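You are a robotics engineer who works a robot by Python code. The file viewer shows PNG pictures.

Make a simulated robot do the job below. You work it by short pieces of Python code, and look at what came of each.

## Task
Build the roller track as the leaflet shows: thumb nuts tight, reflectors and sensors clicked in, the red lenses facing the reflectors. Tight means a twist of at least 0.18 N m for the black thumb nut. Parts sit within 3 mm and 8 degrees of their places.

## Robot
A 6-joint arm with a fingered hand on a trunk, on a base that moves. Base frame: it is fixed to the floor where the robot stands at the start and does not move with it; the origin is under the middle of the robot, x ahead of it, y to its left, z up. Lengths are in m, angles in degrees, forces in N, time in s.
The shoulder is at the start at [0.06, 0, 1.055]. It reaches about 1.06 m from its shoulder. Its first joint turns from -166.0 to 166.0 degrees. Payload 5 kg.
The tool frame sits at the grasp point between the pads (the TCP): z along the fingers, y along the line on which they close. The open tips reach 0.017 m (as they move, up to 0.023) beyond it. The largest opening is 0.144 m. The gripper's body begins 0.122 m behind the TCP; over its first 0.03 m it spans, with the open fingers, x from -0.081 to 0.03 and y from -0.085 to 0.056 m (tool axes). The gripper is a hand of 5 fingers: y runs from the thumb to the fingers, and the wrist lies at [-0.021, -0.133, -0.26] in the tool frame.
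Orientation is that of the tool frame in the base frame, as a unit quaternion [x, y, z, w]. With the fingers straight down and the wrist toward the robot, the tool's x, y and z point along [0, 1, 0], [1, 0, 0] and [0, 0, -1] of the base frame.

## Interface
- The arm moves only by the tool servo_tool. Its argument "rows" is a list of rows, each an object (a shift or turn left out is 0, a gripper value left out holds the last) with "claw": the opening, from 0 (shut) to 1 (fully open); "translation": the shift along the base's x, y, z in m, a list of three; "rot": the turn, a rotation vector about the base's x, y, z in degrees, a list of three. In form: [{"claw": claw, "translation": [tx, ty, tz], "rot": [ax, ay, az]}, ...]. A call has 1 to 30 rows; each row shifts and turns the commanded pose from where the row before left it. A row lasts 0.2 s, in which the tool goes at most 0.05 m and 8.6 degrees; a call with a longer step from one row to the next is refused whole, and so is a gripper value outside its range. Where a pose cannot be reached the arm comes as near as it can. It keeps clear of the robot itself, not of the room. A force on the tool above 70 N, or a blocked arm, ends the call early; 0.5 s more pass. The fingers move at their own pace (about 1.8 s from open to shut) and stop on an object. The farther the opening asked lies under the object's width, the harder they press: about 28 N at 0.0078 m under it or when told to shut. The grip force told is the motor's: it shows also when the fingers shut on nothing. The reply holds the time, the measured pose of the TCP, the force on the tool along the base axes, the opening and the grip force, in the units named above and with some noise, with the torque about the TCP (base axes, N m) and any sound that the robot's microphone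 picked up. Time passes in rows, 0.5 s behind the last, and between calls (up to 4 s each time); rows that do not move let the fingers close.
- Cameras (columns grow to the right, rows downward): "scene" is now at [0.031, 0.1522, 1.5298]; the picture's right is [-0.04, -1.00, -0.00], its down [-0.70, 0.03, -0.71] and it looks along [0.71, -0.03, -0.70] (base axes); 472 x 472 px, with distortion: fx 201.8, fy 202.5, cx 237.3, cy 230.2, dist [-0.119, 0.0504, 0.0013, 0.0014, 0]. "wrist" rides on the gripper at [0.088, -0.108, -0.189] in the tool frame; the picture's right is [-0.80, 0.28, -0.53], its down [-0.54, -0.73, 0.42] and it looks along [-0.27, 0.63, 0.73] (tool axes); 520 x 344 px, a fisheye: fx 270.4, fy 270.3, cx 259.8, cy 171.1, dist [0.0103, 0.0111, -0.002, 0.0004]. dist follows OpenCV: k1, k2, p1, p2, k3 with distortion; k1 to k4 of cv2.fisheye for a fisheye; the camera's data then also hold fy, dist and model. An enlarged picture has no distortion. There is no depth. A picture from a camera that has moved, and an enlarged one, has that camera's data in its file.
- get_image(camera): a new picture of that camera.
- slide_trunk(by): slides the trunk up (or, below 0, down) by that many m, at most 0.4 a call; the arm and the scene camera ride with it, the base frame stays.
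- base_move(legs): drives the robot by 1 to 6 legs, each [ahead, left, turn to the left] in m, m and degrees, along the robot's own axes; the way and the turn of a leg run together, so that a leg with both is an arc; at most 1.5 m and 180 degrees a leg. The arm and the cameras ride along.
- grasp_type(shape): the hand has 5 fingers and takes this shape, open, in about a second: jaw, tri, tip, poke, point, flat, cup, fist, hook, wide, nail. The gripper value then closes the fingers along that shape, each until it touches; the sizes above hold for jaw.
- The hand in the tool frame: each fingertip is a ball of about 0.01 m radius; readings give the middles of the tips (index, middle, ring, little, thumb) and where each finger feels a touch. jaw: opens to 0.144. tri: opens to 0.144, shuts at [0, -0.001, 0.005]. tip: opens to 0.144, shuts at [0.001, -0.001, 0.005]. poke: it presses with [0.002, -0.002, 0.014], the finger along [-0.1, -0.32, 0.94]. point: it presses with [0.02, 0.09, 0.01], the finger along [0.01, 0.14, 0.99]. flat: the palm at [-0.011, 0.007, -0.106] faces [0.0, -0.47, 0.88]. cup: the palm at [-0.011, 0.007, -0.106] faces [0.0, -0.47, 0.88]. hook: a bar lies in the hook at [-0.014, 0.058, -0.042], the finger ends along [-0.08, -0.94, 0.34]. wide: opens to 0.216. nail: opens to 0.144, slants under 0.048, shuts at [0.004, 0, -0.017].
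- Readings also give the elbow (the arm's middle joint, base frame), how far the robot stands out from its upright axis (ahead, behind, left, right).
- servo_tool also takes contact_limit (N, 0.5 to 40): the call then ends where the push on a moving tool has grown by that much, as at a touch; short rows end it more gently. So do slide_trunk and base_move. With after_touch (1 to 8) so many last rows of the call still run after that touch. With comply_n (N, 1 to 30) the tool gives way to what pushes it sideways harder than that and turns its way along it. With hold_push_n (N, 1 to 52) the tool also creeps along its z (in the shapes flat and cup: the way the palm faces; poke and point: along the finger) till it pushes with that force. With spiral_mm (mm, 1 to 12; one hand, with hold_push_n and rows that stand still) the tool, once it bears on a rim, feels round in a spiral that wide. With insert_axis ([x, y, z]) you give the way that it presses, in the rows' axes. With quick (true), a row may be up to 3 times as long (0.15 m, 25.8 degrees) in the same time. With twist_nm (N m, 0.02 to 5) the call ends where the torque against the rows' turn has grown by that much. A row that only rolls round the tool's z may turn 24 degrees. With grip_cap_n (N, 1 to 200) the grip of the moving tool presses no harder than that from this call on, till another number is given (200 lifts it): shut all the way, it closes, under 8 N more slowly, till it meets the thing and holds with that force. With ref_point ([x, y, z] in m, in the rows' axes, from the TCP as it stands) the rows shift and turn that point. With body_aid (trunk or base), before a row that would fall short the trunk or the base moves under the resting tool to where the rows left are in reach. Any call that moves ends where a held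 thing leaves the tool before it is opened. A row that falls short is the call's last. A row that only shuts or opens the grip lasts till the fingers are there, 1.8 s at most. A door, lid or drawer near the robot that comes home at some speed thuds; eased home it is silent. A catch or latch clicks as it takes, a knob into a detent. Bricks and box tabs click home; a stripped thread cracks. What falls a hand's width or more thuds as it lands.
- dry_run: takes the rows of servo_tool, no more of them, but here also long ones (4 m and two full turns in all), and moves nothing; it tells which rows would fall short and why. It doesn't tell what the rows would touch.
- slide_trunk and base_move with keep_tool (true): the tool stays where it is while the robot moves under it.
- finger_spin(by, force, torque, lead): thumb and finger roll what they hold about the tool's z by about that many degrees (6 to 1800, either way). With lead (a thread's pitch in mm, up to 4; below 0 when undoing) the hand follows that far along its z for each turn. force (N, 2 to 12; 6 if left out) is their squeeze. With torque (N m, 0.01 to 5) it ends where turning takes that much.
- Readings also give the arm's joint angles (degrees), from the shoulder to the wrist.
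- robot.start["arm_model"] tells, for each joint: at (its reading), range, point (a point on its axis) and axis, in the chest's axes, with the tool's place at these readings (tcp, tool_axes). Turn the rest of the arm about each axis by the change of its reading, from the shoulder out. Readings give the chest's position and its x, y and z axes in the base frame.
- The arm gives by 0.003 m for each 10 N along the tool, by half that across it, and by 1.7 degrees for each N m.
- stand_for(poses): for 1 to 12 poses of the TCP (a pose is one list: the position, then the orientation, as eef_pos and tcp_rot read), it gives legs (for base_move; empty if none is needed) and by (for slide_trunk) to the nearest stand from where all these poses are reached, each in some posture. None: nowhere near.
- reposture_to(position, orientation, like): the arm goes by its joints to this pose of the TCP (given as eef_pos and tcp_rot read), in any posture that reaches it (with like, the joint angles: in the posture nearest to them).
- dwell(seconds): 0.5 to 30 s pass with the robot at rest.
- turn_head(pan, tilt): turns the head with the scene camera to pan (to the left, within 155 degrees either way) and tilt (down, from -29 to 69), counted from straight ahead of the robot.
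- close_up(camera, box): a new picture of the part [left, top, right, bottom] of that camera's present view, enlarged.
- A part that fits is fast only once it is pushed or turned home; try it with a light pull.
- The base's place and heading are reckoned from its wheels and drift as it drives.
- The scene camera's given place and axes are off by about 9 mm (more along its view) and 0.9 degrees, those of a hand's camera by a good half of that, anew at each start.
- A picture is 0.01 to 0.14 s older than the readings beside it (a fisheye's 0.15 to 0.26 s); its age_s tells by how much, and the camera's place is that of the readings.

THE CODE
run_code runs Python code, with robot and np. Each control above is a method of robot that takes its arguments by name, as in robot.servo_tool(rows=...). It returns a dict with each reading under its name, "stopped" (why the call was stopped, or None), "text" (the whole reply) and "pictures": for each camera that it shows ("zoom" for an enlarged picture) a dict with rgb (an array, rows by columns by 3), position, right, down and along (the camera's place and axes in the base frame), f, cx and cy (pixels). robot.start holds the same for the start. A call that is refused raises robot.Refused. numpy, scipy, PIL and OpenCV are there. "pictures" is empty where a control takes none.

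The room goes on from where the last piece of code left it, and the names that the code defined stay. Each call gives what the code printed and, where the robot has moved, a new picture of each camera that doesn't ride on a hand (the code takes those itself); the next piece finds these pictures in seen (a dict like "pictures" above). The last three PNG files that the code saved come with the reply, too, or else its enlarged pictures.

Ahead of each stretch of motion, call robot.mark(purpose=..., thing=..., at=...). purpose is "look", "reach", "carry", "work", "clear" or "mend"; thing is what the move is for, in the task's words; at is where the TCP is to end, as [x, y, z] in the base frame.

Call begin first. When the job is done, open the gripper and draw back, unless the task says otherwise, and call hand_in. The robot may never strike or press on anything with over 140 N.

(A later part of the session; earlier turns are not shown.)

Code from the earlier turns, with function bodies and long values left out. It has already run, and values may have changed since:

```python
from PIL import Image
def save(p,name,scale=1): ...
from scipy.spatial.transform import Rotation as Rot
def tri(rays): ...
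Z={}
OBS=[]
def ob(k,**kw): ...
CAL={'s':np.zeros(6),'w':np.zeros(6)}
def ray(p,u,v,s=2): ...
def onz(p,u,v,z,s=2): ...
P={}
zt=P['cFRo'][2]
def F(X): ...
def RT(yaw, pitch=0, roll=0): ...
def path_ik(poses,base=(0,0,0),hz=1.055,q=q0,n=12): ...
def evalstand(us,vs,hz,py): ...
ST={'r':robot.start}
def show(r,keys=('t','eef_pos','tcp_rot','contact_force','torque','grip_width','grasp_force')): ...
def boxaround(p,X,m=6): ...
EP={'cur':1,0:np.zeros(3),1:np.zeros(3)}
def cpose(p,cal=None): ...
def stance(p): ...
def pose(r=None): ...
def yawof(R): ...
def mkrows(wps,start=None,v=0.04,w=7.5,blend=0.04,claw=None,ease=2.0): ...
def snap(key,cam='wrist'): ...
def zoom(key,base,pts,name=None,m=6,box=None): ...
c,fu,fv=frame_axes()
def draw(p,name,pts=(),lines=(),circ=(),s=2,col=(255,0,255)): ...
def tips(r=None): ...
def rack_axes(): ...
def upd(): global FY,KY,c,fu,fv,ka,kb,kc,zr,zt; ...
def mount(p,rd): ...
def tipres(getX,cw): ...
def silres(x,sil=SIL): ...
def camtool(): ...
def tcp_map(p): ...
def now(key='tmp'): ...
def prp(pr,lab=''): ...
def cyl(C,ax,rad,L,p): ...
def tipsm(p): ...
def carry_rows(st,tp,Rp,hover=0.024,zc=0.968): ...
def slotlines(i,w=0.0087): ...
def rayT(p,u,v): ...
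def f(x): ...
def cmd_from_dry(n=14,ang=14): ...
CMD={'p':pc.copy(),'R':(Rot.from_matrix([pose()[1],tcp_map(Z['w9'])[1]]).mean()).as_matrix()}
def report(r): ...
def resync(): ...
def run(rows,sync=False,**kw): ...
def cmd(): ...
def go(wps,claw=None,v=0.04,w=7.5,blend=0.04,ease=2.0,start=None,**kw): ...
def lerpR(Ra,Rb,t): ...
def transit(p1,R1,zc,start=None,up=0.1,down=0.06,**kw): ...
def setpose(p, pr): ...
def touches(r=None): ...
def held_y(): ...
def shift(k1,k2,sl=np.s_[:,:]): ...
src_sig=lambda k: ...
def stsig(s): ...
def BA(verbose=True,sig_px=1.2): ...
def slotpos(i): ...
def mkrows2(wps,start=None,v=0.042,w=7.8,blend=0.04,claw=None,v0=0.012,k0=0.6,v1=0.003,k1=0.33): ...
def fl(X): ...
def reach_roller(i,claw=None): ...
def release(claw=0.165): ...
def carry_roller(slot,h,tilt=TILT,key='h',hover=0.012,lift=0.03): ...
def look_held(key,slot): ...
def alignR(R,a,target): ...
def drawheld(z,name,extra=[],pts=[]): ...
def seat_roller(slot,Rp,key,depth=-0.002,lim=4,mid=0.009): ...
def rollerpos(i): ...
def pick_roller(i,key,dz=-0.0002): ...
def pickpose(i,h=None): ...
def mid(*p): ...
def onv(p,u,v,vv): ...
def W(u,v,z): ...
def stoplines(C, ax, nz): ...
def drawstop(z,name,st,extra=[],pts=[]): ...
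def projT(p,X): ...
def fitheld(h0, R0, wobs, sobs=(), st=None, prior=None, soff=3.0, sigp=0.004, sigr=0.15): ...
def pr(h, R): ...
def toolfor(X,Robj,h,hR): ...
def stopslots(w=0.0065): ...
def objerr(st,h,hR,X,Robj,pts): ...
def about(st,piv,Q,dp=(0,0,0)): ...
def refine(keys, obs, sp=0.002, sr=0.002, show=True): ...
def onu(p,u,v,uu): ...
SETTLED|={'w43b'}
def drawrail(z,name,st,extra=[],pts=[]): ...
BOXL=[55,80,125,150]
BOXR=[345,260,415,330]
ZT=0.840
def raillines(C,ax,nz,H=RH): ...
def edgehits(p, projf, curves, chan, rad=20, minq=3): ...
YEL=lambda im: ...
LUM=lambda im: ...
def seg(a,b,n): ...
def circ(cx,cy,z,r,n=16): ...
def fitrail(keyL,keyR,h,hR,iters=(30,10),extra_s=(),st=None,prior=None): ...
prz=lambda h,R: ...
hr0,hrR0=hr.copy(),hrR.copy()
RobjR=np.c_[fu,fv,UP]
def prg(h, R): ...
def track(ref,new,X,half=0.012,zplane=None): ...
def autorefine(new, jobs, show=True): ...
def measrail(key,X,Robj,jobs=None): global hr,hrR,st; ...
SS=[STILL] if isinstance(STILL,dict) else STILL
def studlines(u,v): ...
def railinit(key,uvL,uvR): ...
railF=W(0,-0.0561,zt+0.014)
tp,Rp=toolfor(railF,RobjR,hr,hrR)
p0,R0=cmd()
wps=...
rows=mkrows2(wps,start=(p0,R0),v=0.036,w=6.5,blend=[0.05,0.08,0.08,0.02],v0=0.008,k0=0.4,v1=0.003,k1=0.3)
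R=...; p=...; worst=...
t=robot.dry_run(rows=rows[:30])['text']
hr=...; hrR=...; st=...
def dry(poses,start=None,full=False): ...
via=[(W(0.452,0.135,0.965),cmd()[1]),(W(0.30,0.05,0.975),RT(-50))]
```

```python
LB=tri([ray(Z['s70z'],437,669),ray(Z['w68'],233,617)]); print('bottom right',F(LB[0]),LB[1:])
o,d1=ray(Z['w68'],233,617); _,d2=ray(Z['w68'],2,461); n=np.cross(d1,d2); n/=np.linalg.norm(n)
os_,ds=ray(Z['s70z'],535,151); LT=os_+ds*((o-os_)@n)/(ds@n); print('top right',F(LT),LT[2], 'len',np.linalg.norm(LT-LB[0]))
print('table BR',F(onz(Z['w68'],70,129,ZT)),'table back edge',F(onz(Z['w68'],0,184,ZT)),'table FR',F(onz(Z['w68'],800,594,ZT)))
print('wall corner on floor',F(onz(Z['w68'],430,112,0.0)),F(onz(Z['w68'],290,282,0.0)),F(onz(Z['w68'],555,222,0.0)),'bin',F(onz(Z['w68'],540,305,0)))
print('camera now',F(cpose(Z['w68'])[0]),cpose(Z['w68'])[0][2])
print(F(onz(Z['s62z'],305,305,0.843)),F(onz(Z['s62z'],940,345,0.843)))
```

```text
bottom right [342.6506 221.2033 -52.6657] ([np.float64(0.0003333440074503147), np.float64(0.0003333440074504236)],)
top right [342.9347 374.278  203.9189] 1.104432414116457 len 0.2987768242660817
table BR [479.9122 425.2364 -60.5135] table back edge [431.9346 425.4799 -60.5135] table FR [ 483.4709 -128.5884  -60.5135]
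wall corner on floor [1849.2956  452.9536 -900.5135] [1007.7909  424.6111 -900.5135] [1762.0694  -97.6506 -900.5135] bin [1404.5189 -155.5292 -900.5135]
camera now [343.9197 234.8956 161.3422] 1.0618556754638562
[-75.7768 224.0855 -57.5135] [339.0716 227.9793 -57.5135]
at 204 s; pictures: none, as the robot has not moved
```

```python
before=dict(st=st,r=ST['r'])
# close pictures of fixed marks, to carry the map over the move
for nm,kk in (('trayscrew','w68a'),):
    pass
zoom('w68S','w68',None,box=[190,255,240,305]); zoom('w68C','w68',None,box=[10,160,75,225]); zoom('w68K','w68',None,box=[90,280,140,330])
robot.mark(purpose='carry',thing='yellow rail',at=fl(CMD['p']))
r=robot.base_move(legs=[[-0.050,-0.250,0]],keep_tool=True)
print(r['text'])
ST['r']=r
EP['cur']=2; EP[2]=np.zeros(3)
snap('w71'); save(Z['w71'],'w71.png',2)
```

```text
t: 209.1
eef_pos: [0.6797, -0.3105, 0.8726]
tcp_rot: [0.998, -0.06, -0.001, -0.001]
contact_force: [0.4, 0.6, -0.3]
torque: [-0.01, 0.01, 0.0]
grip_width: 0.0105
grasp_force: 16.2
shape: tri
fingertips: [[0.0119, 0.0137, 0.0054], [-0.013, 0.0128, 0.0048], [-0.0366, -0.0055, -0.0926], [-0.0517, -0.0077, -0.1002], [-0.0004, -0.0181, 0.0036]]
touch: [[0.0131, 0.006, 0.006], [-0.0128, 0.0059, 0.0052], -, -, [-0.0012, -0.01, 0.0041]]
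joint angles: [7.9, 22.2, 0.0, 90.6, -63.8, 85.1, 79.2]
elbow: [0.2849, -0.1292, 1.2571]
trunk travel left (down, up): [-0.354, 0.236]
robot x, y, heading: [0.0568, -0.1065, 0.7]
stands out: [0.745, 0.319, 0.319, 0.319]
chest position: [0.0561, -0.106, 0.9456]
chest axes: [[0.9999, 0.0115, -0.0013], [-0.0115, 0.9999, 0.0], [0.0013, 0.0, 1.0]]
head pan, tilt: [-2.1, 44.7]
at 209 s; pictures: scene, w71.png
```

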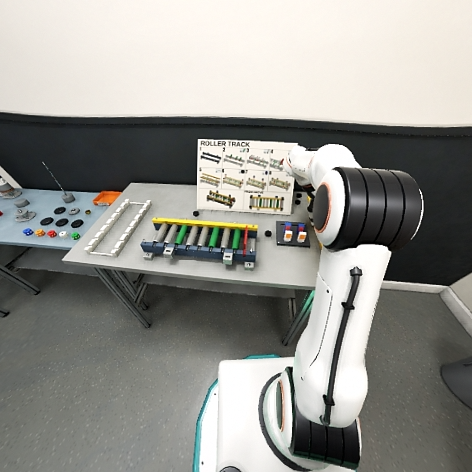

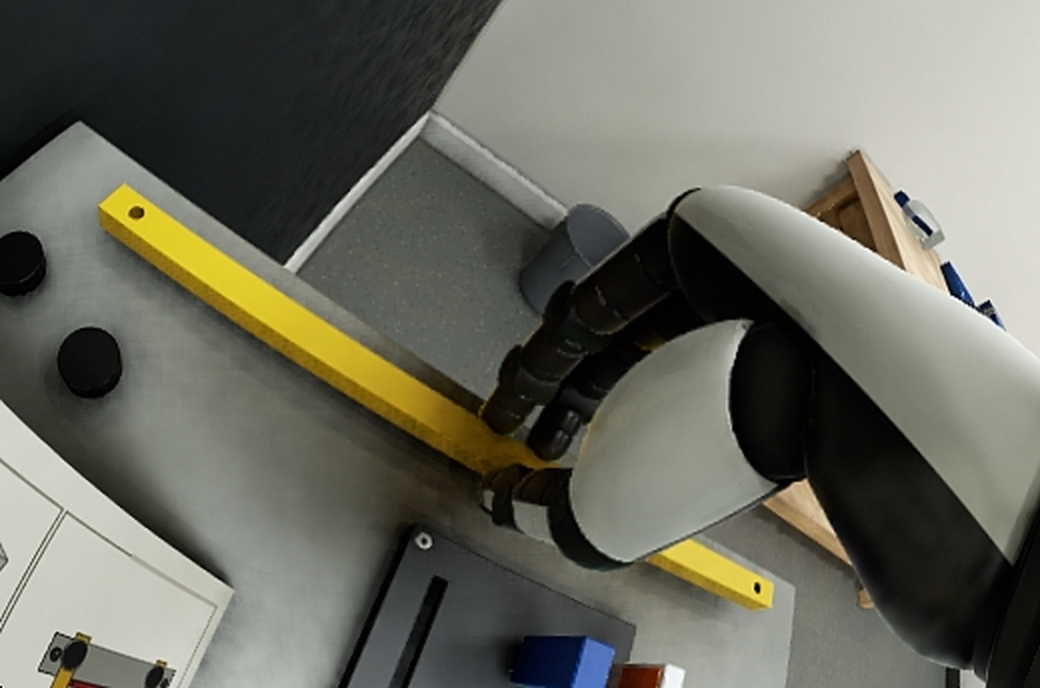

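```python
print(SETTLED)
snap('s71','scene')
zoom('s71L','s71',None,box=[128,200,208,280]); zoom('s71R','s71',None,box=[198,200,278,280]); zoom('s71T','s71',None,box=[255,190,325,260])
names=['cBLi','cBLo','cFLi','cFLo','cFRi','cFRo','footR','screwFL','screwFR','sockFL','sockFR','studBL','studBR','studFL','studFR','trayFL','trayscrew','refL','refR','senL','senR','nutA','nutB']
for k in 'LRT': draw(Z['s71'+k],'s71%s.png'%k,pts=names)
```

```text
{'w12a', 'w0a', 'w42b', 'w43b', 'w15b', 'w13a'}
at 209 s; pictures: s71L.png, s71R.png, s71T.png
```

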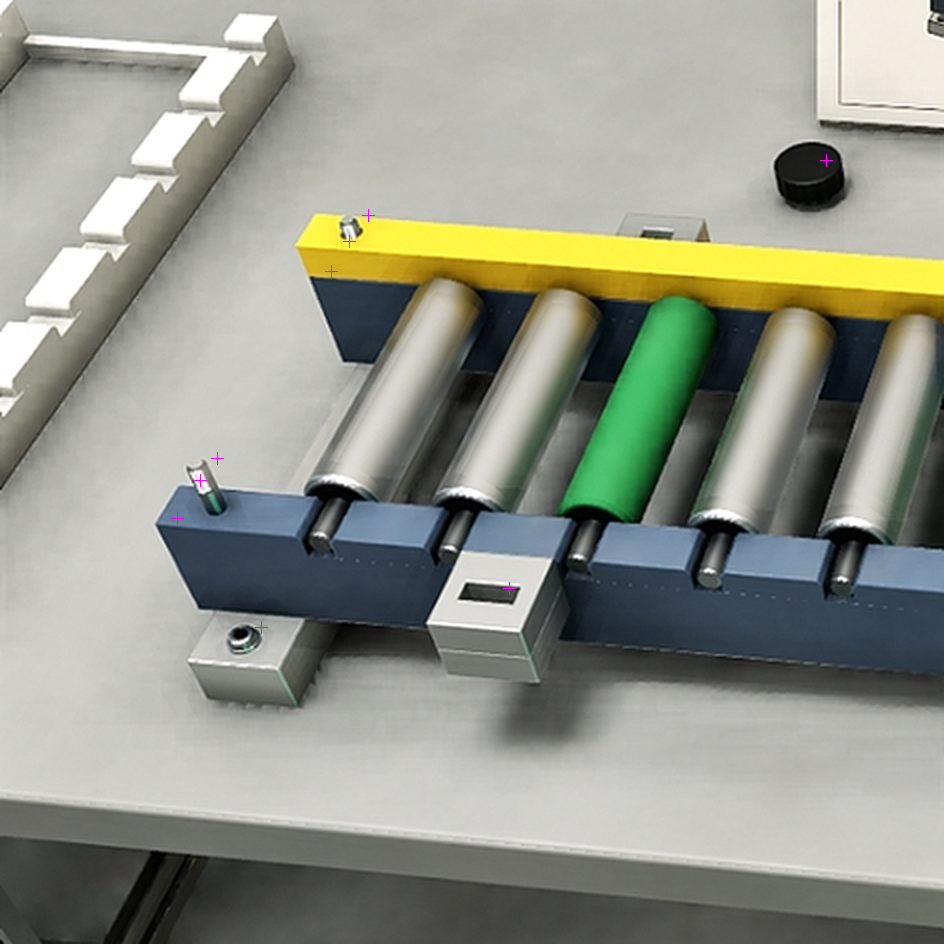

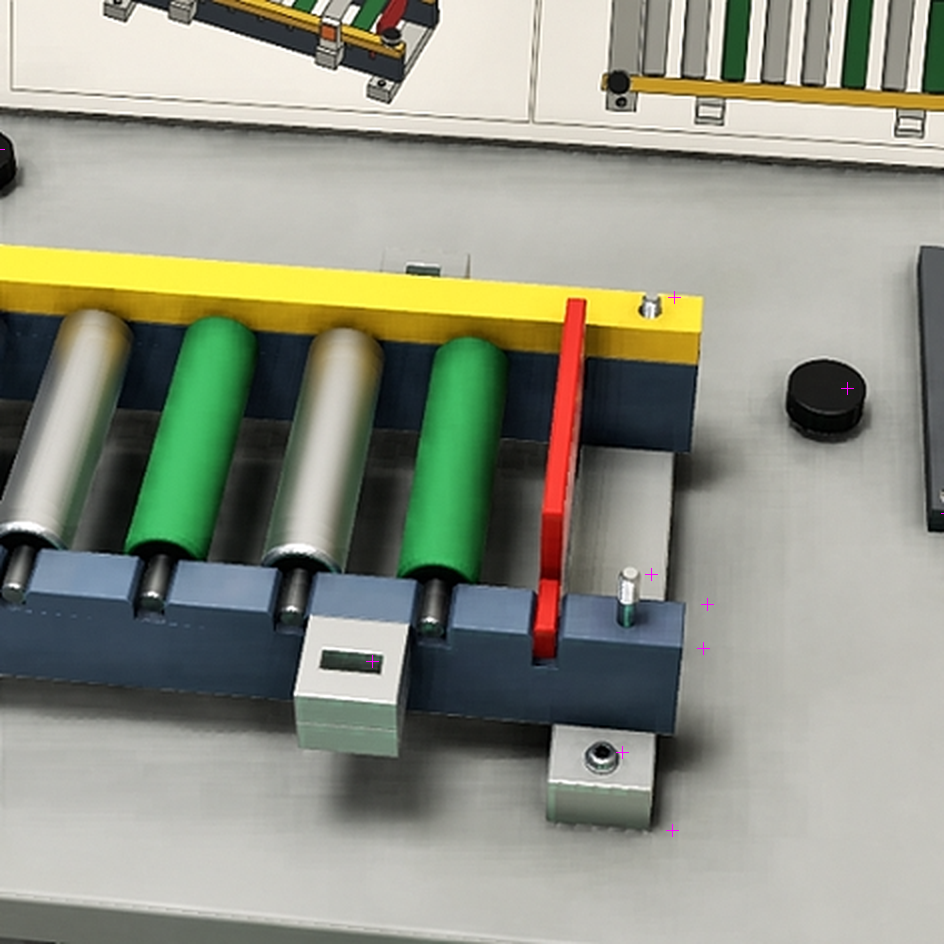

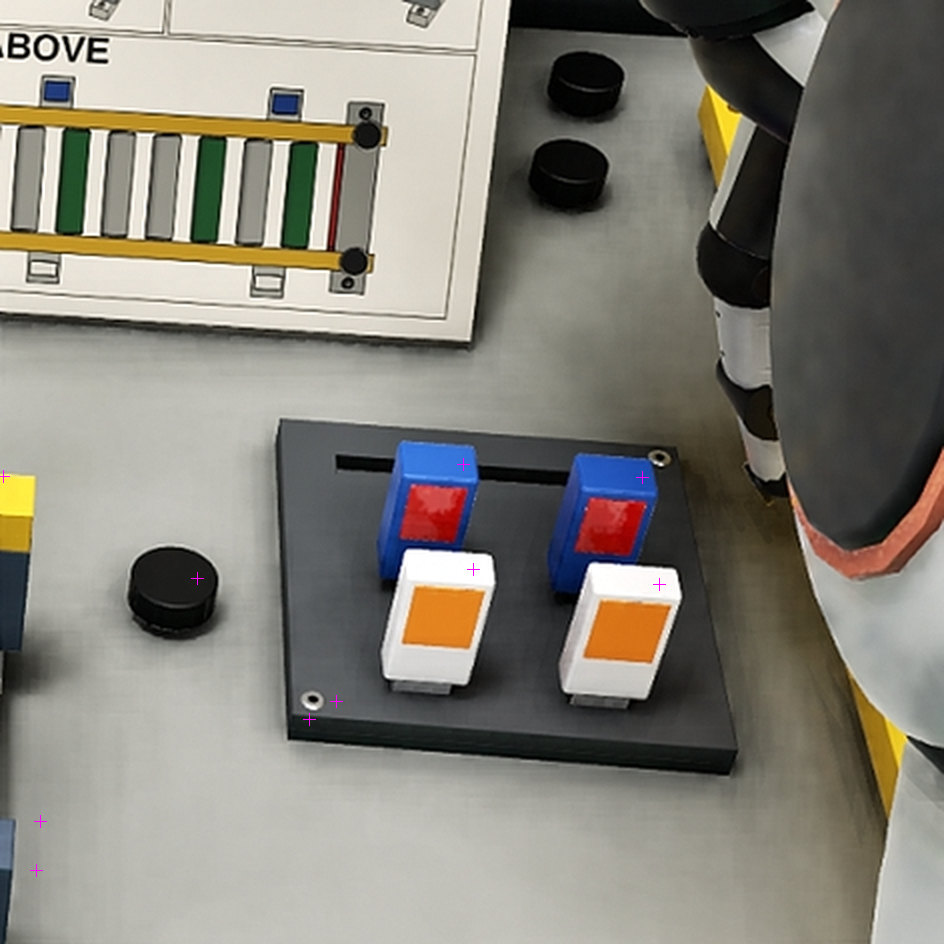

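```python
zoom('w71S','w71',None,box=[190,245,240,295]); zoom('w71C','w71',None,box=[0,110,90,200])
def mosaic(keys,name,s=1):
    ims=[np.asarray(Z[k]['rgb']) for k in keys]
    Image.fromarray(np.hstack(ims).astype('uint8')).resize((int(sum(i.shape[1] for i in ims)*s),int(ims[0].shape[0]*s)),Image.LANCZOS).save(name)
mosaic(['w68S','w71S'],'m1.png'); save(Z['w71C'],'w71C.png',2); save(Z['w68C'],'w68C.png',2)
```

```text
at 209 s; pictures: m1.png, w71C.png, w68C.png
```

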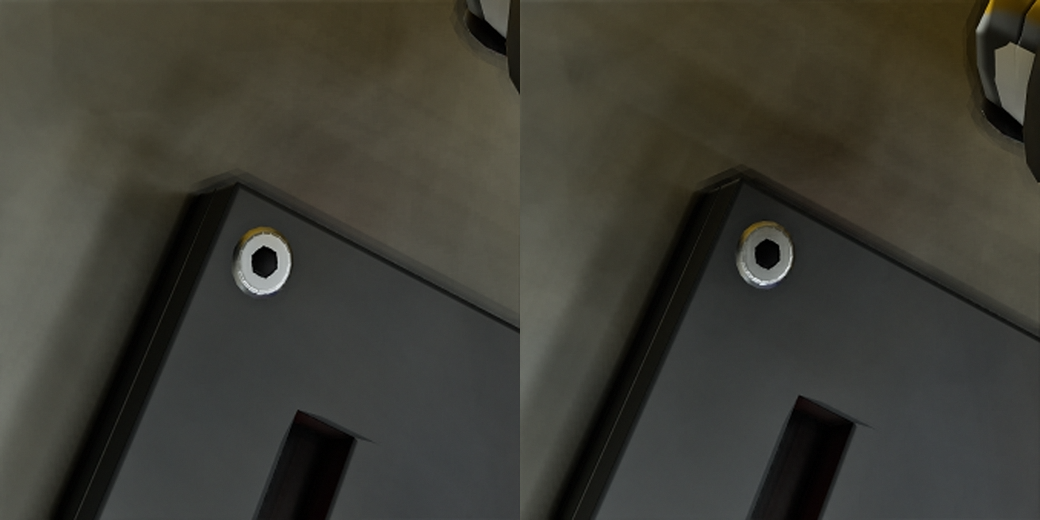

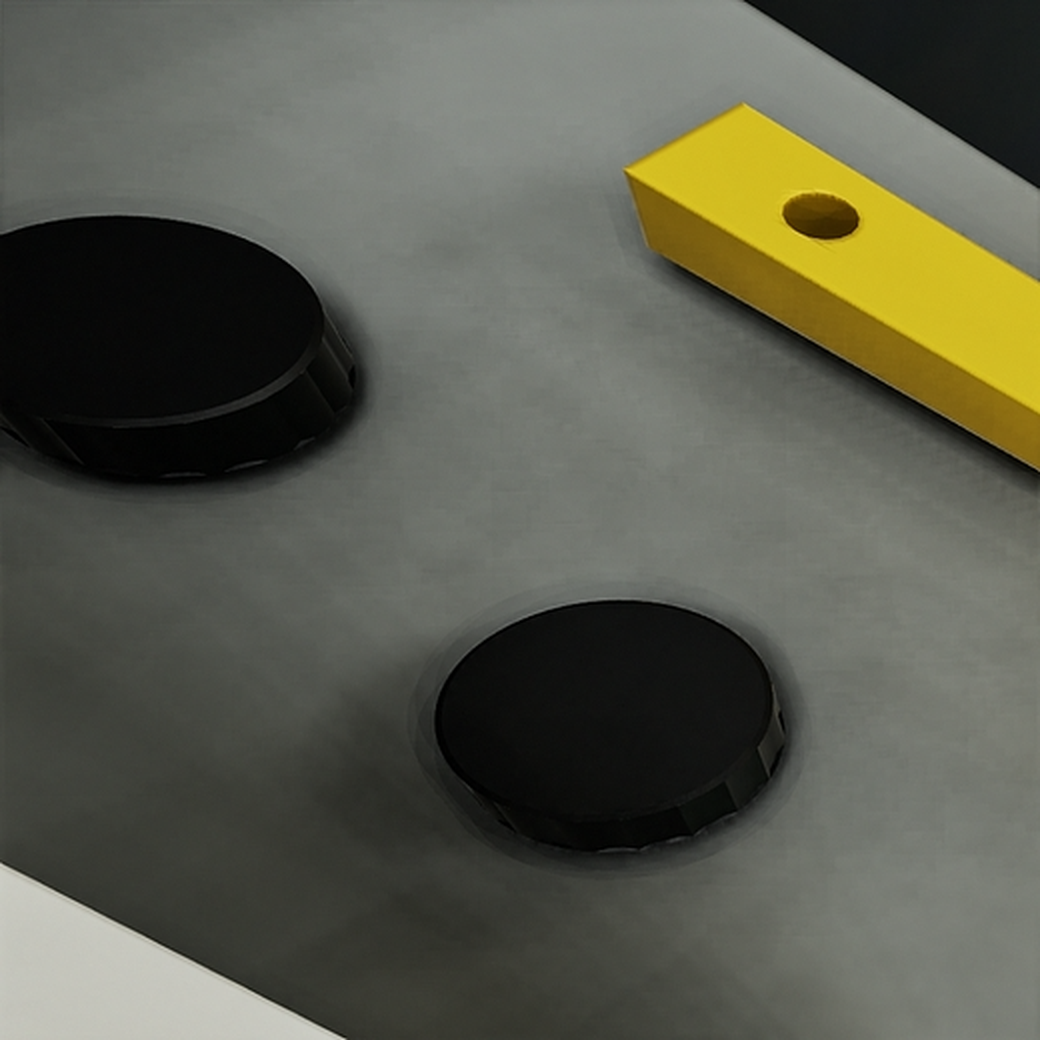

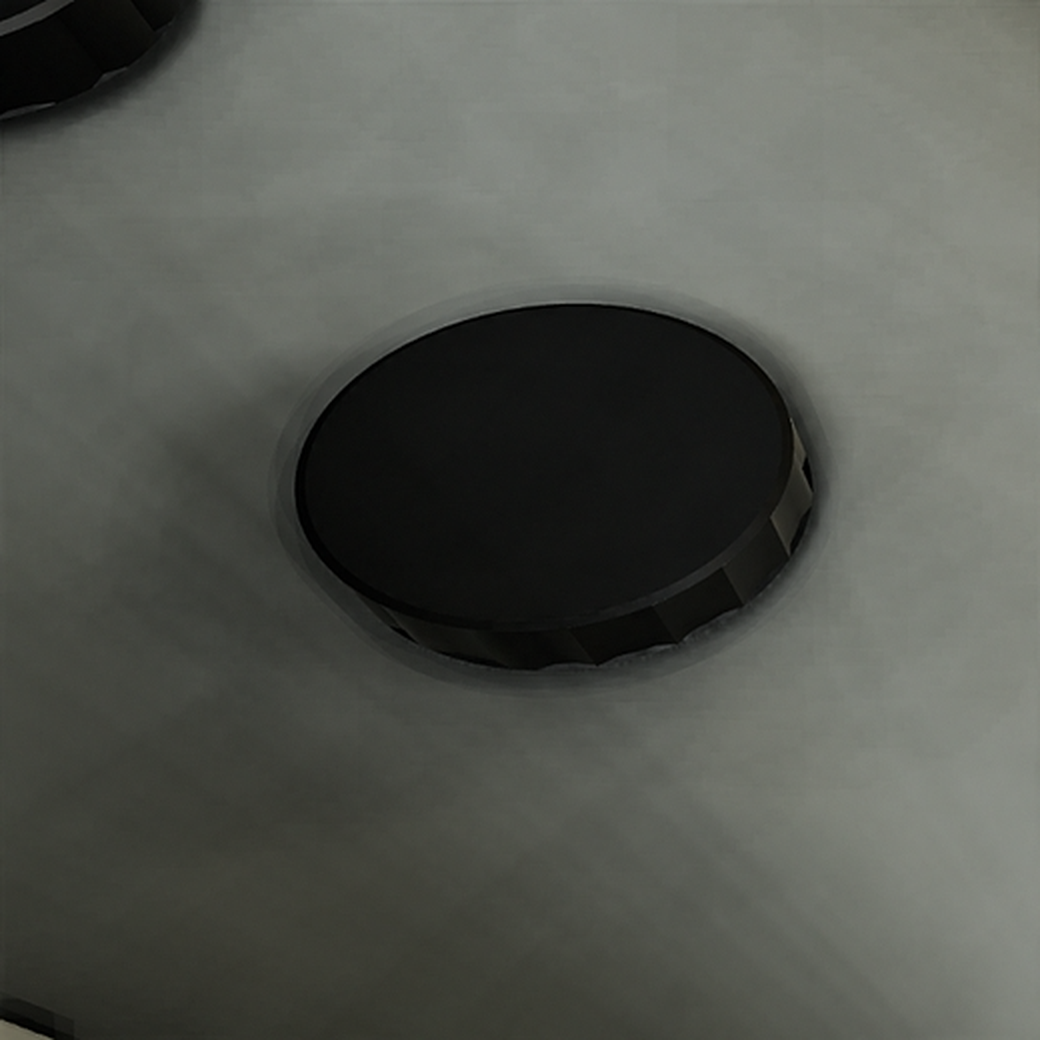

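```python
import copy,time
SAVE=copy.deepcopy((P,CAL,EP,OBS))
ob('s71L',cFLi=(179,486),cFLo=(156,523),sockFL=(489,593),studFL=(196,464),studBL=(349,218),screwFL=(241,634),nutB=(808,163))
ob('s71R',cFRi=(685,603),cFRo=(680,647),sockFR=(351,661),studFR=(629,572),studBR=(651,296),screwFR=(601,752),nutA=(826,382))
ob('s71T',trayscrew=(311,700),trayFR=(738,752),nutC=(569,162),nutD=(586,74),trayscrewB=(659,457),nutA=(172,574))
ob('w68S',trayscrewB=(529,523)); ob('w71S',trayscrewB=(2*(767-520)+0.5,2*254+0.5))
ob('w68C',nutC=(545,466)); ob('w62C',nutC=(565,464)); ob('w71C',nutC=(605,710),nutD=(147,320))
P['trayscrewB']=onz(Z['w68S'],529,523,0.852)
old={k:F(P[k]) for k in P}
t0=time.time(); BA(verbose=['nutA','nutB','nutC','nutD','trayscrewB','studFL','studFR']); print(time.time()-t0)
upd()
for k in ['nutA','nutB','nutC','nutD','studFL','studFR','studBL','studBR','sockFL','sockFR','sockBL','sockBR','senL','senR','refL','refR','trayscrewB']: print(k,np.round(F(P[k]),1),np.round(F(P[k])-old[k],1))
```

```text
rms px 0.8513488191981613 EP [array([-1.765 ,  7.7873,  0.6077]), array([0.3658, 6.1964, 0.3299])]
s [ 0.6305 -0.0563 -0.0681] [14.96   -1.6497 14.7967]
w [-0.1768 -0.0504  0.4265] [-1.4191  0.9092  0.8768]
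sd w [0.0518 0.0544 0.0517] [0.4142 0.3846 0.6064]
  big ('kFLi', 's0K1', 206, 599) [-3.2195  1.474 ]
  big ('nutB', 's2L', 766, 97) [1.265  3.2641]
  big ('nutA', 'w42b', 423, 727) [2.6324 4.7893]
  big ('nutA', 's71R', 826, 382) [-0.2689  3.5316]
nutA [ 0.6524 -0.104   0.8548] [0.8 0.9 0.7]
nutB [0.7835 0.1949 0.8546] [1.  1.1 0.7]
nutC [ 0.8566 -0.2721  0.8546] [1.1 1.1 0.7]
nutD [ 0.911  -0.2925  0.8547] [1.2 1.2 0.8]
studFL [0.5652 0.3399 0.9206] [1.  1.  0.7]
studFR [ 0.5159 -0.0247  0.9203] [0.8 0.9 0.7]
trayscrewB [ 0.703  -0.264   0.8529] [1.2 1.1 1.1]
adj s0R [-0.01  -0.001  0.035] [ 0.11 -0.15  0.19] 
adj s71 [ 0.022 -0.006 -0.03 ] [ 0.05 -0.27  0.5 ] 
adj s1 [-0.014  0.002 -0.011] [-0.02  0.36 -0.22] 
adj s2 [ 0.007 -0.003 -0.001] [-0.07 -0.04 -0.36] 
adj s3 [-0.005  0.005  0.008] [-0.03  0.03 -0.11] 
adj w0a [ 0.021 -0.014 -0.024] [-0.06  0.08  0.17] *
adj w1 [-0.16   0.099 -0.024] [2.43 4.93 0.08] 
adj w7 [-0.12   0.02   0.075] [-0.86 -1.02 -0.48] 
adj w5 [ 0.006 -0.006 -0.04 ] [-0.25 -0.39  0.65] 
adj w3 [ 0.095  0.049 -0.   ] [ 1.1  -0.    0.67] 
adj w13 [ 0.008 -0.001 -0.006] [ 0.03  0.1  -0.04] *
adj w12 [-0.007  0.005 -0.004] [-0.15 -0.23 -0.  ] *
adj w2 [-0.165  0.085 -0.05 ] [-0.42  0.93  0.04] 
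adj w43 [-0.017 -0.006  0.008] [ 0.13 -0.48 -0.39] *
adj w42a [ 0.014  0.006 -0.005] [-0.24  0.42 -0.23] 
adj w42b [ 0.038  0.001 -0.008] [-0.36  0.51 -0.19] *
adj w15 [-0.032 -0.004  0.01 ] [ 0.37 -0.23  0.54] *
adj w8 [ 0.103 -0.018 -0.076] [ 0.26  1.51 -0.88] 
adj w71 [0.043 0.011 0.161] [-0.61  2.37  2.27] 
adj w68 [0.01  0.032 0.025] [-0.91 -0.15 -2.82] 
adj w62 [ 0.02  -0.009  0.009] [ 0.35  0.71 -0.05] 
4.5576677322387695
frame [0.5961 0.1501 0.9204] -7.6949495199400015 0.9004571464229764 rack [0.7199 0.5065 0.8664] -7.665380550142914
nutA [244.2  89.8 -45.7] [-0.1  0.1  0.1]
nutB [-69.5 179.8 -45.8] [ 0. -0.  0.]
nutC [383.5 314.7 -45.8] [-0.3  0.6  0. ]
nutD [396.4 371.3 -45.7] [ 0.5 -0.7  0.1]
studFL [-184.   -56.1   20.1] [ 0. -0. -0.]
studFR [183.9 -56.1  19.8] [ 0. -0.  0.]
studBL [-184.    56.1   19.9] [0. 0. 0.]
studBR [184.1  56.1  19.8] [-0.  0.  0.]
sockFL [-90.3 -79.    0.2] [ 0.  -0.  -0.1]
sockFR [109.8 -79.2   0.2] [ 0.1 -0.  -0. ]
sockBL [-90.   78.8   0.3] [-0. -0. -0.]
sockBR [110.   78.8   0.1] [ 0.  0. -0.]
senL [315.1 100.   -1.5] [ 0.  0. -0.]
senR [365.3 100.   -1.5] [ 0.  0. -0.]
refL [314.9  56.9  -1.8] [ 0.  0. -0.]
refR [365.   57.   -1.8] [ 0.  0. -0.]
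trayscrewB [396.1 161.4 -47.6] [-0.7  0.3  1. ]
at 209 s; pictures: none, as the robot has not moved
```

```python
CMD['R']=pose(ST['r'])[1]; resync(); print(cmd()[0],pose(ST['r'])[0],yawof(CMD['R']))
zoom('w71L','w71',None,box=BOXL); zoom('w71R','w71',None,box=BOXR); st=tcp_map(Z['w71'])
hr,hrR=fitrail('w71L','w71R',hr,hrR,iters=(50,20,8),prior=None)
print(hr, np.degrees(Rot.from_matrix(hrR@hrR0.T).as_rotvec()))
RobjR=np.column_stack([fu,fv,[0,0,1.]]); railF=W(0,-0.0561,zt+0.014)
tp,Rp=toolfor(railF,RobjR,hr,hrR); print(F(tp),yawof(Rp),Rp[:,2])
p0,R0=cmd(); print(F(p0))
wps=[(W(0.446,0.125,0.965),R0),(W(0.41,0.01,0.975),RT(-82)),(W(0.15,-0.045,0.975),RT(-20)),(tp+[0,0,0.055],Rp),(tp+[0,0,0.029],Rp)]
rows=mkrows2(wps,start=(p0,R0),v=0.036,w=6.5,blend=[0.05,0.08,0.08,0.02],v0=0.008,k0=0.4,v1=0.003,k1=0.3); print(len(rows))
p,R=p0.copy(),R0.copy(); worst=9
for row in rows:
    p=p+np.array(row['translation']); R=Rot.from_rotvec(np.radians(row['rot'])).as_matrix()@R
    for s in np.linspace(-0.2,0.2,21):
        X=p+R@(hr+hrR@np.array([s,0,-0.014])); u,v,_=F(X)/1000
        vl=0.221+(X[2]-0.848)/0.256*0.153
        worst=min(worst,max(u-0.343,vl-v) if u>-0.1 else 9)
print('leaflet clearance',worst)
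t=robot.dry_run(rows=rows[:30])['text']; print(t)
if worst>0.03 and 'every row is in reach' in t and abs(np.degrees(Rot.from_matrix(hrR@hrR0.T).as_rotvec())).max()<4:
    robot.mark(purpose='carry',thing='yellow rail',at=fl(tp))
    r=run(rows+SS)
    snap('w72'); zoom('w72L','w72',None,box=BOXL); zoom('w72R','w72',None,box=BOXR); st=tcp_map(Z['w72'])
    hr,hrR=fitrail('w72L','w72R',hr,hrR,iters=(40,20,8),prior=None)
    print(hr, np.degrees(Rot.from_matrix(hrR@hrR0.T).as_rotvec()))
    print(objerr(st,hr,hrR,railF,RobjR,[(-184,0,-14),(184,0,-14)]))
    save(Z['w72'],'w72.png',2)
    drawrail(Z['w72L'],'w72L.png',st,extra=studlines(-184,-56.1)); drawrail(Z['w72R'],'w72R.png',st,extra=studlines(184,-56.1))
```

```text
[ 0.68   -0.3113  0.8727] [ 0.6797 -0.3105  0.8726] -96.88110355670038
n 65 rms 0.31 max 0.8 sd [0.3191 0.091  0.1604] [0.304  0.1163 0.064 ]
[ 0.0094 -0.0019  0.0046] [ 0.9063 -0.7598  0.3674]
[  9.4962 -54.1141  18.3847] -7.276859831904108 [-0.0008  0.0176 -0.9998]
[445.9323 144.9031 -27.7129]
26
leaflet clearance 0.0477708592838923
every row is in reach
fingertips at the last pose, as now bent (base frame): [[0.556, 0.158, 0.942], [0.552, 0.134, 0.943], [0.531, 0.111, 1.04], [0.527, 0.096, 1.047], [0.523, 0.15, 0.944]]
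t 215.5 p [0.5408 0.1474 0.9481] yaw -7.5 err [-0.4 -0.5  0.3] [-0.02  0.22 -0.26] F [0.2, 0.6, -0.7] T [-0.01, 0.0, -0.02] w 0.0113 g 15.7 ['touch: [[0.0119, 0.0062, 0.0048], [-0.013, 0.0053, 0.0053], -, -, [-0.0006, -0.0099, 0.0041]]']
n 63 rms 0.29 max 0.7 sd [0.3175 0.095  0.1687] [0.3072 0.1175 0.0643]
[ 0.0092 -0.0023  0.004 ] [ 0.0625  0.2668 -0.3213]
[array([-0.7, -0.9, 33.7]), array([-0.8,  1.3, 26.2])]
at 216 s; pictures: scene, w72.png, w72L.png, w72R.png
```

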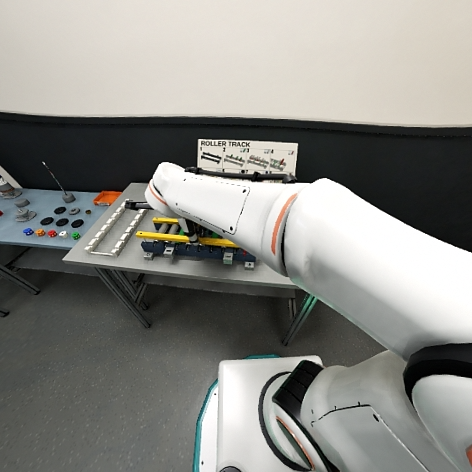

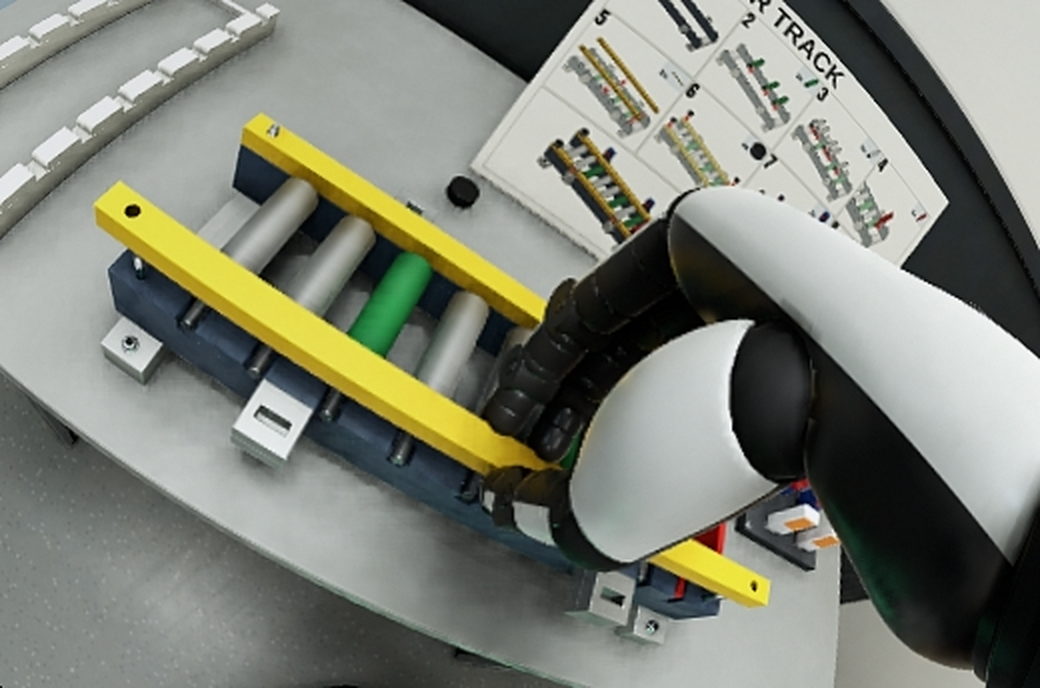

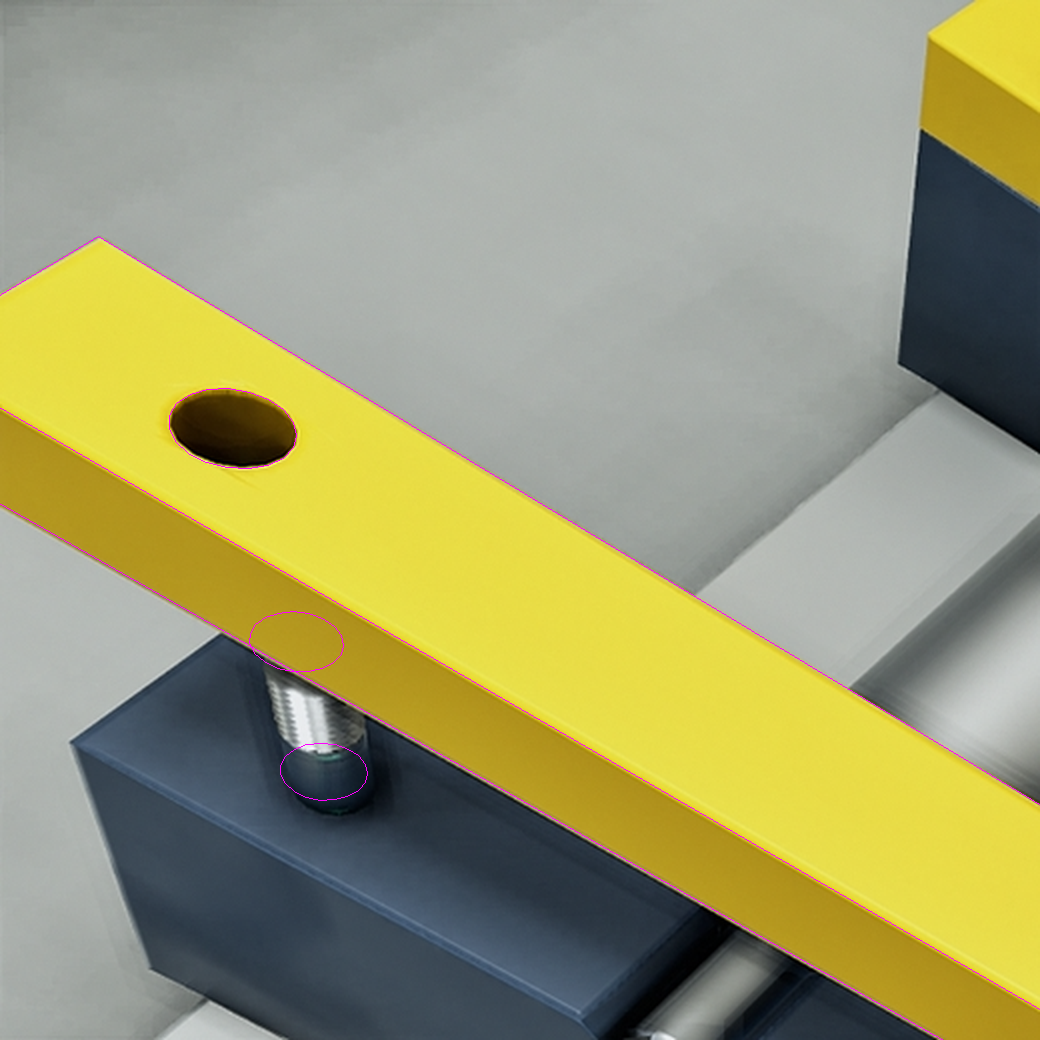

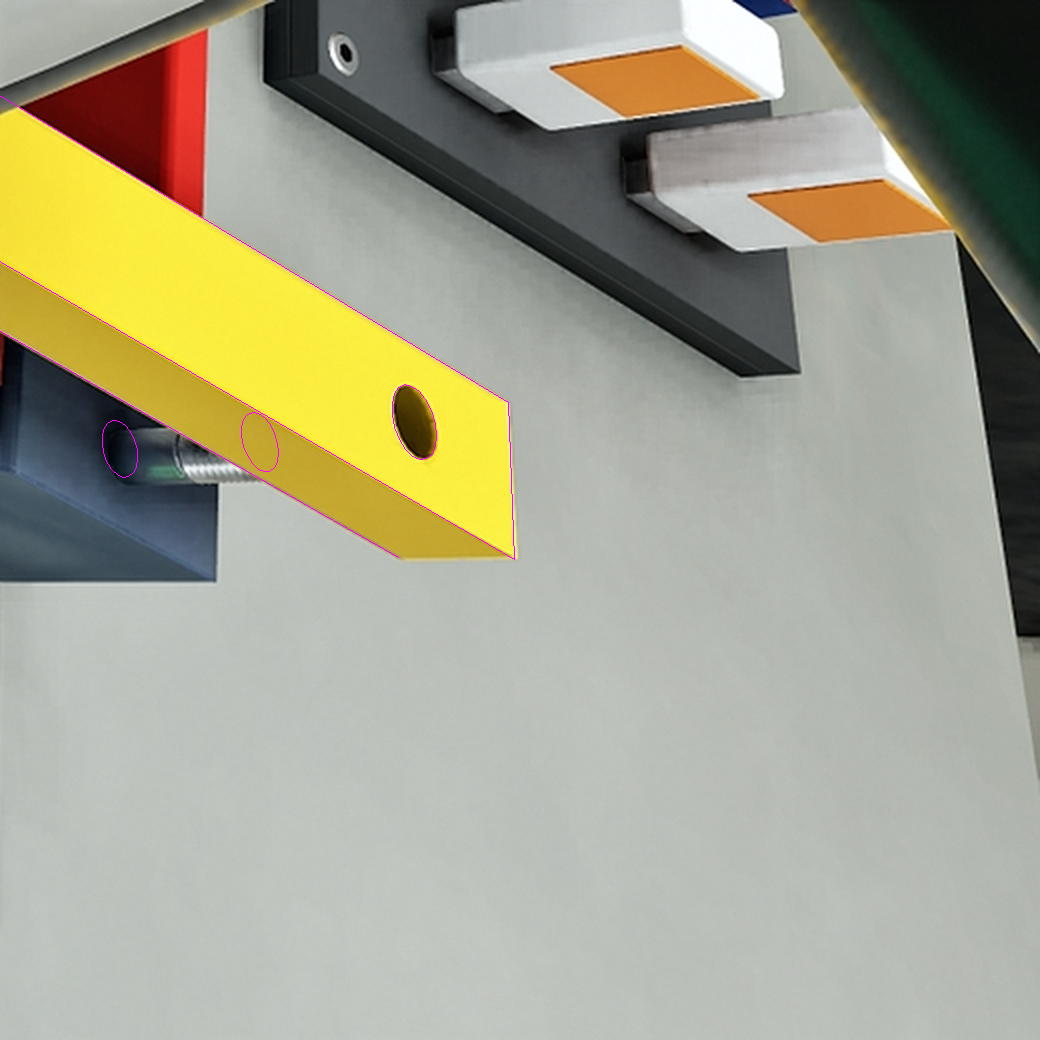

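```python
zoom('w72F','w72',None,box=[45,145,155,240]); zoom('w72E','w72',None,box=[280,270,365,335]); zoom('w72B','w72',None,box=[100,50,160,110])
nm=['cFLo','cFLi','screwFL','sockFL','sockFR','screwFR','cFRo','cFRi','studBL','cBLi','trayscrew']
draw(Z['w72F'],'a.png',pts=nm); draw(Z['w72E'],'b.png',pts=nm); draw(Z['w72B'],'c.png',pts=nm);
```

```text
at 216 s; pictures: a.png, b.png, c.png
```

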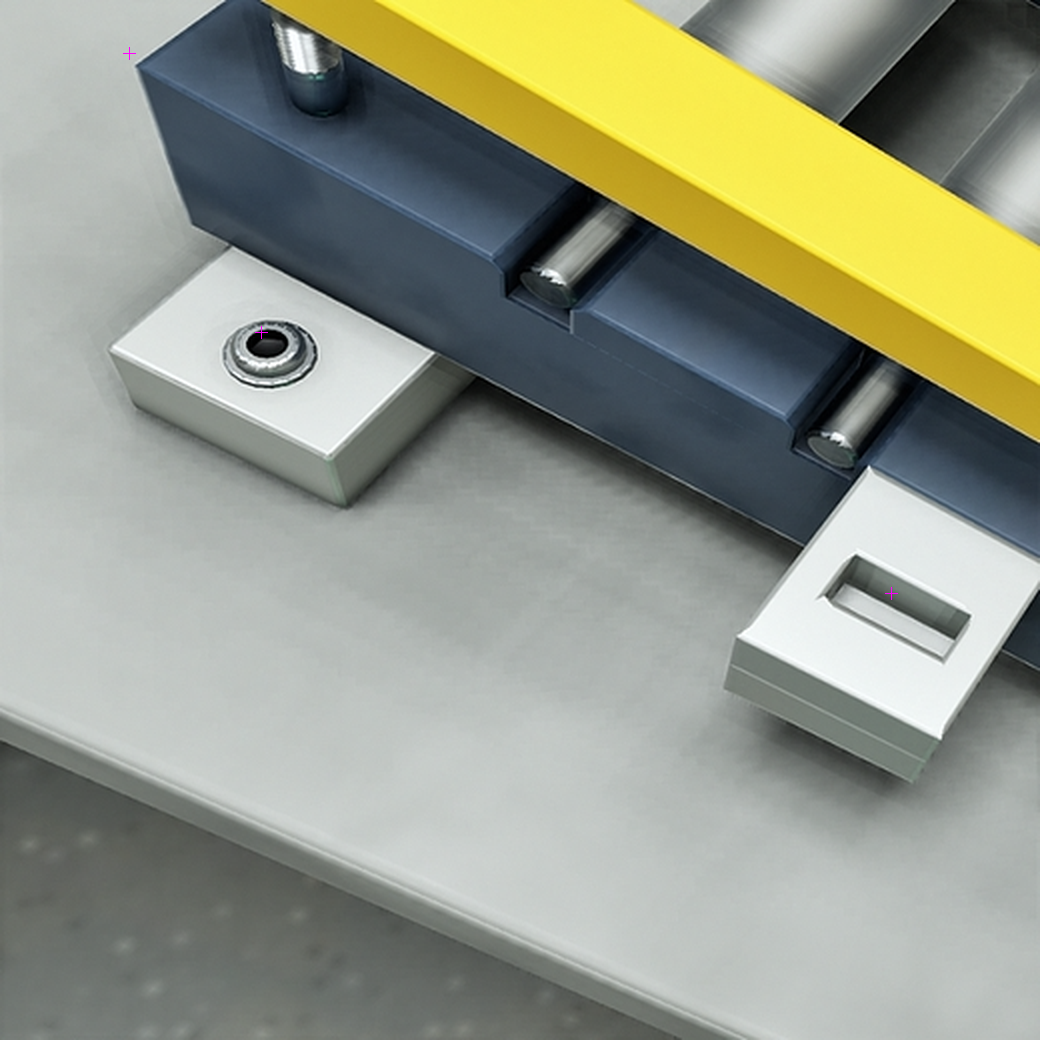

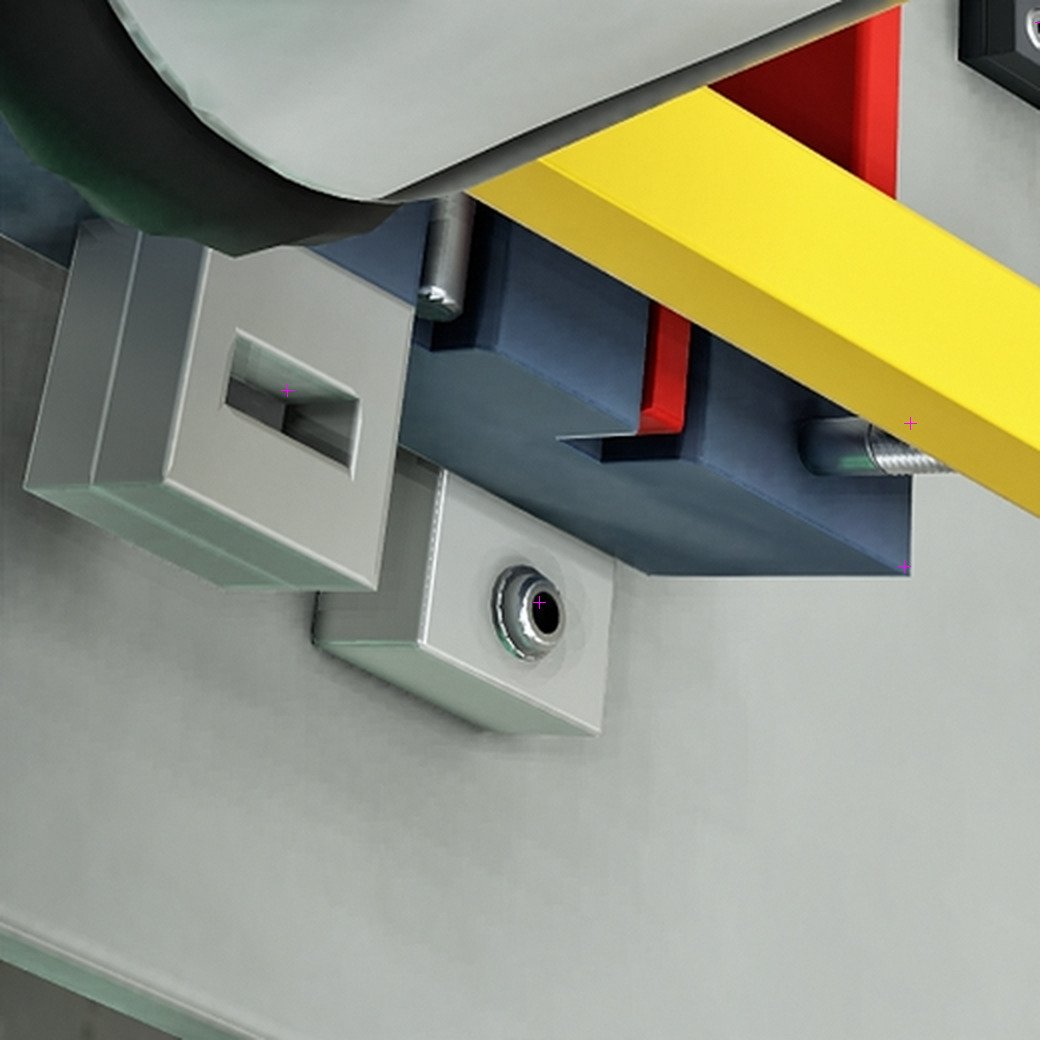

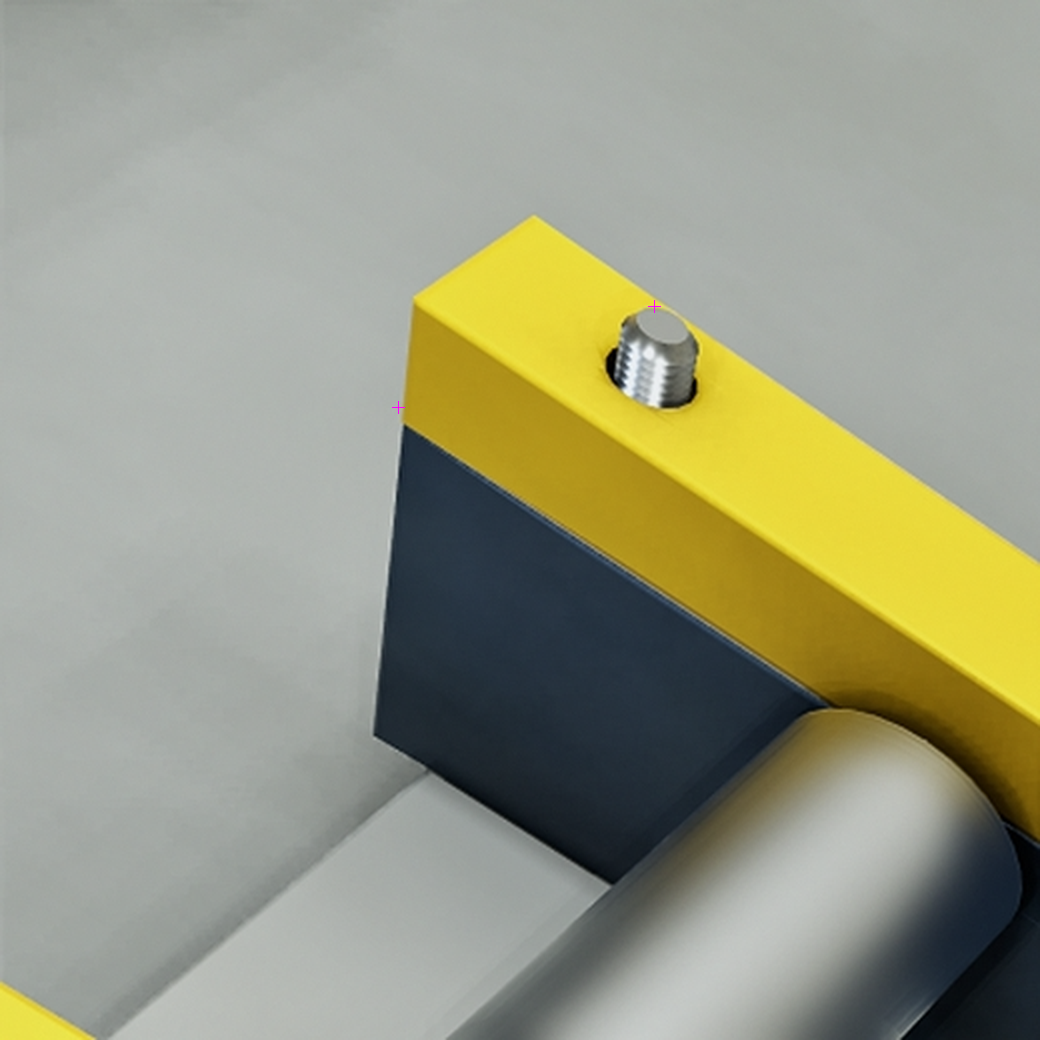

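```python
o72=[('w72F','cFLo',136,66),('w72F','screwFL',267,344),('w72F','sockFL',897,606),('w72E','sockFR',293,403),('w72E','screwFR',545,612),('w72E','cFRo',910,575),('w72B','studBL',662,327),('w72B','cBLi',403,425),('w72R','trayscrew',345,52)]
refine('w72',o72); st=tcp_map(Z['w72']); prp(st); print((st[0]-cmd()[0])*1000, np.degrees(Rot.from_matrix(st[1]@cmd()[1].T).as_rotvec()))
print(objerr(st,hr,hrR,railF,RobjR,[(-184,0,-14),(184,0,-14)]))
JOBF=[('w72F','cFLo',0.005),('w72F','screwFL',0.008),('w72F','sockFL',0.012),('w72E','sockFR',0.011),('w72E','screwFR',0.008),('w72B','studBL',0.004)]
tp,Rp=toolfor(railF,RobjR,hr,hrR); print((tp-st[0])*1000,np.degrees(Rot.from_matrix(Rp@st[1].T).as_rotvec()))
```

```text
adj [-0.01 -0.04 -0.06] [0.8 1.4 0.4] res [-0.5  0.6 -0.   0.3  0.3 -0.9  0.4 -0.8 -0.3  0.2 -0.5  1.  -1.1 -1.3  1.4  1.1  0.2 -0.3]
 [0.5425 0.1499 0.9487] yaw -7.67 zax [-0.0035  0.0202 -0.9998]
[1.2866 1.9739 0.8244] [ 0.1489  0.162  -0.3982]
[array([-2.1, -0. , 34.1]), array([-2.2,  1.7, 26.7])]
[ -0.936   -1.6821 -30.239 ] [-1.0612  0.8201 -0.2676]
at 216 s; pictures: none, as the robot has not moved
```

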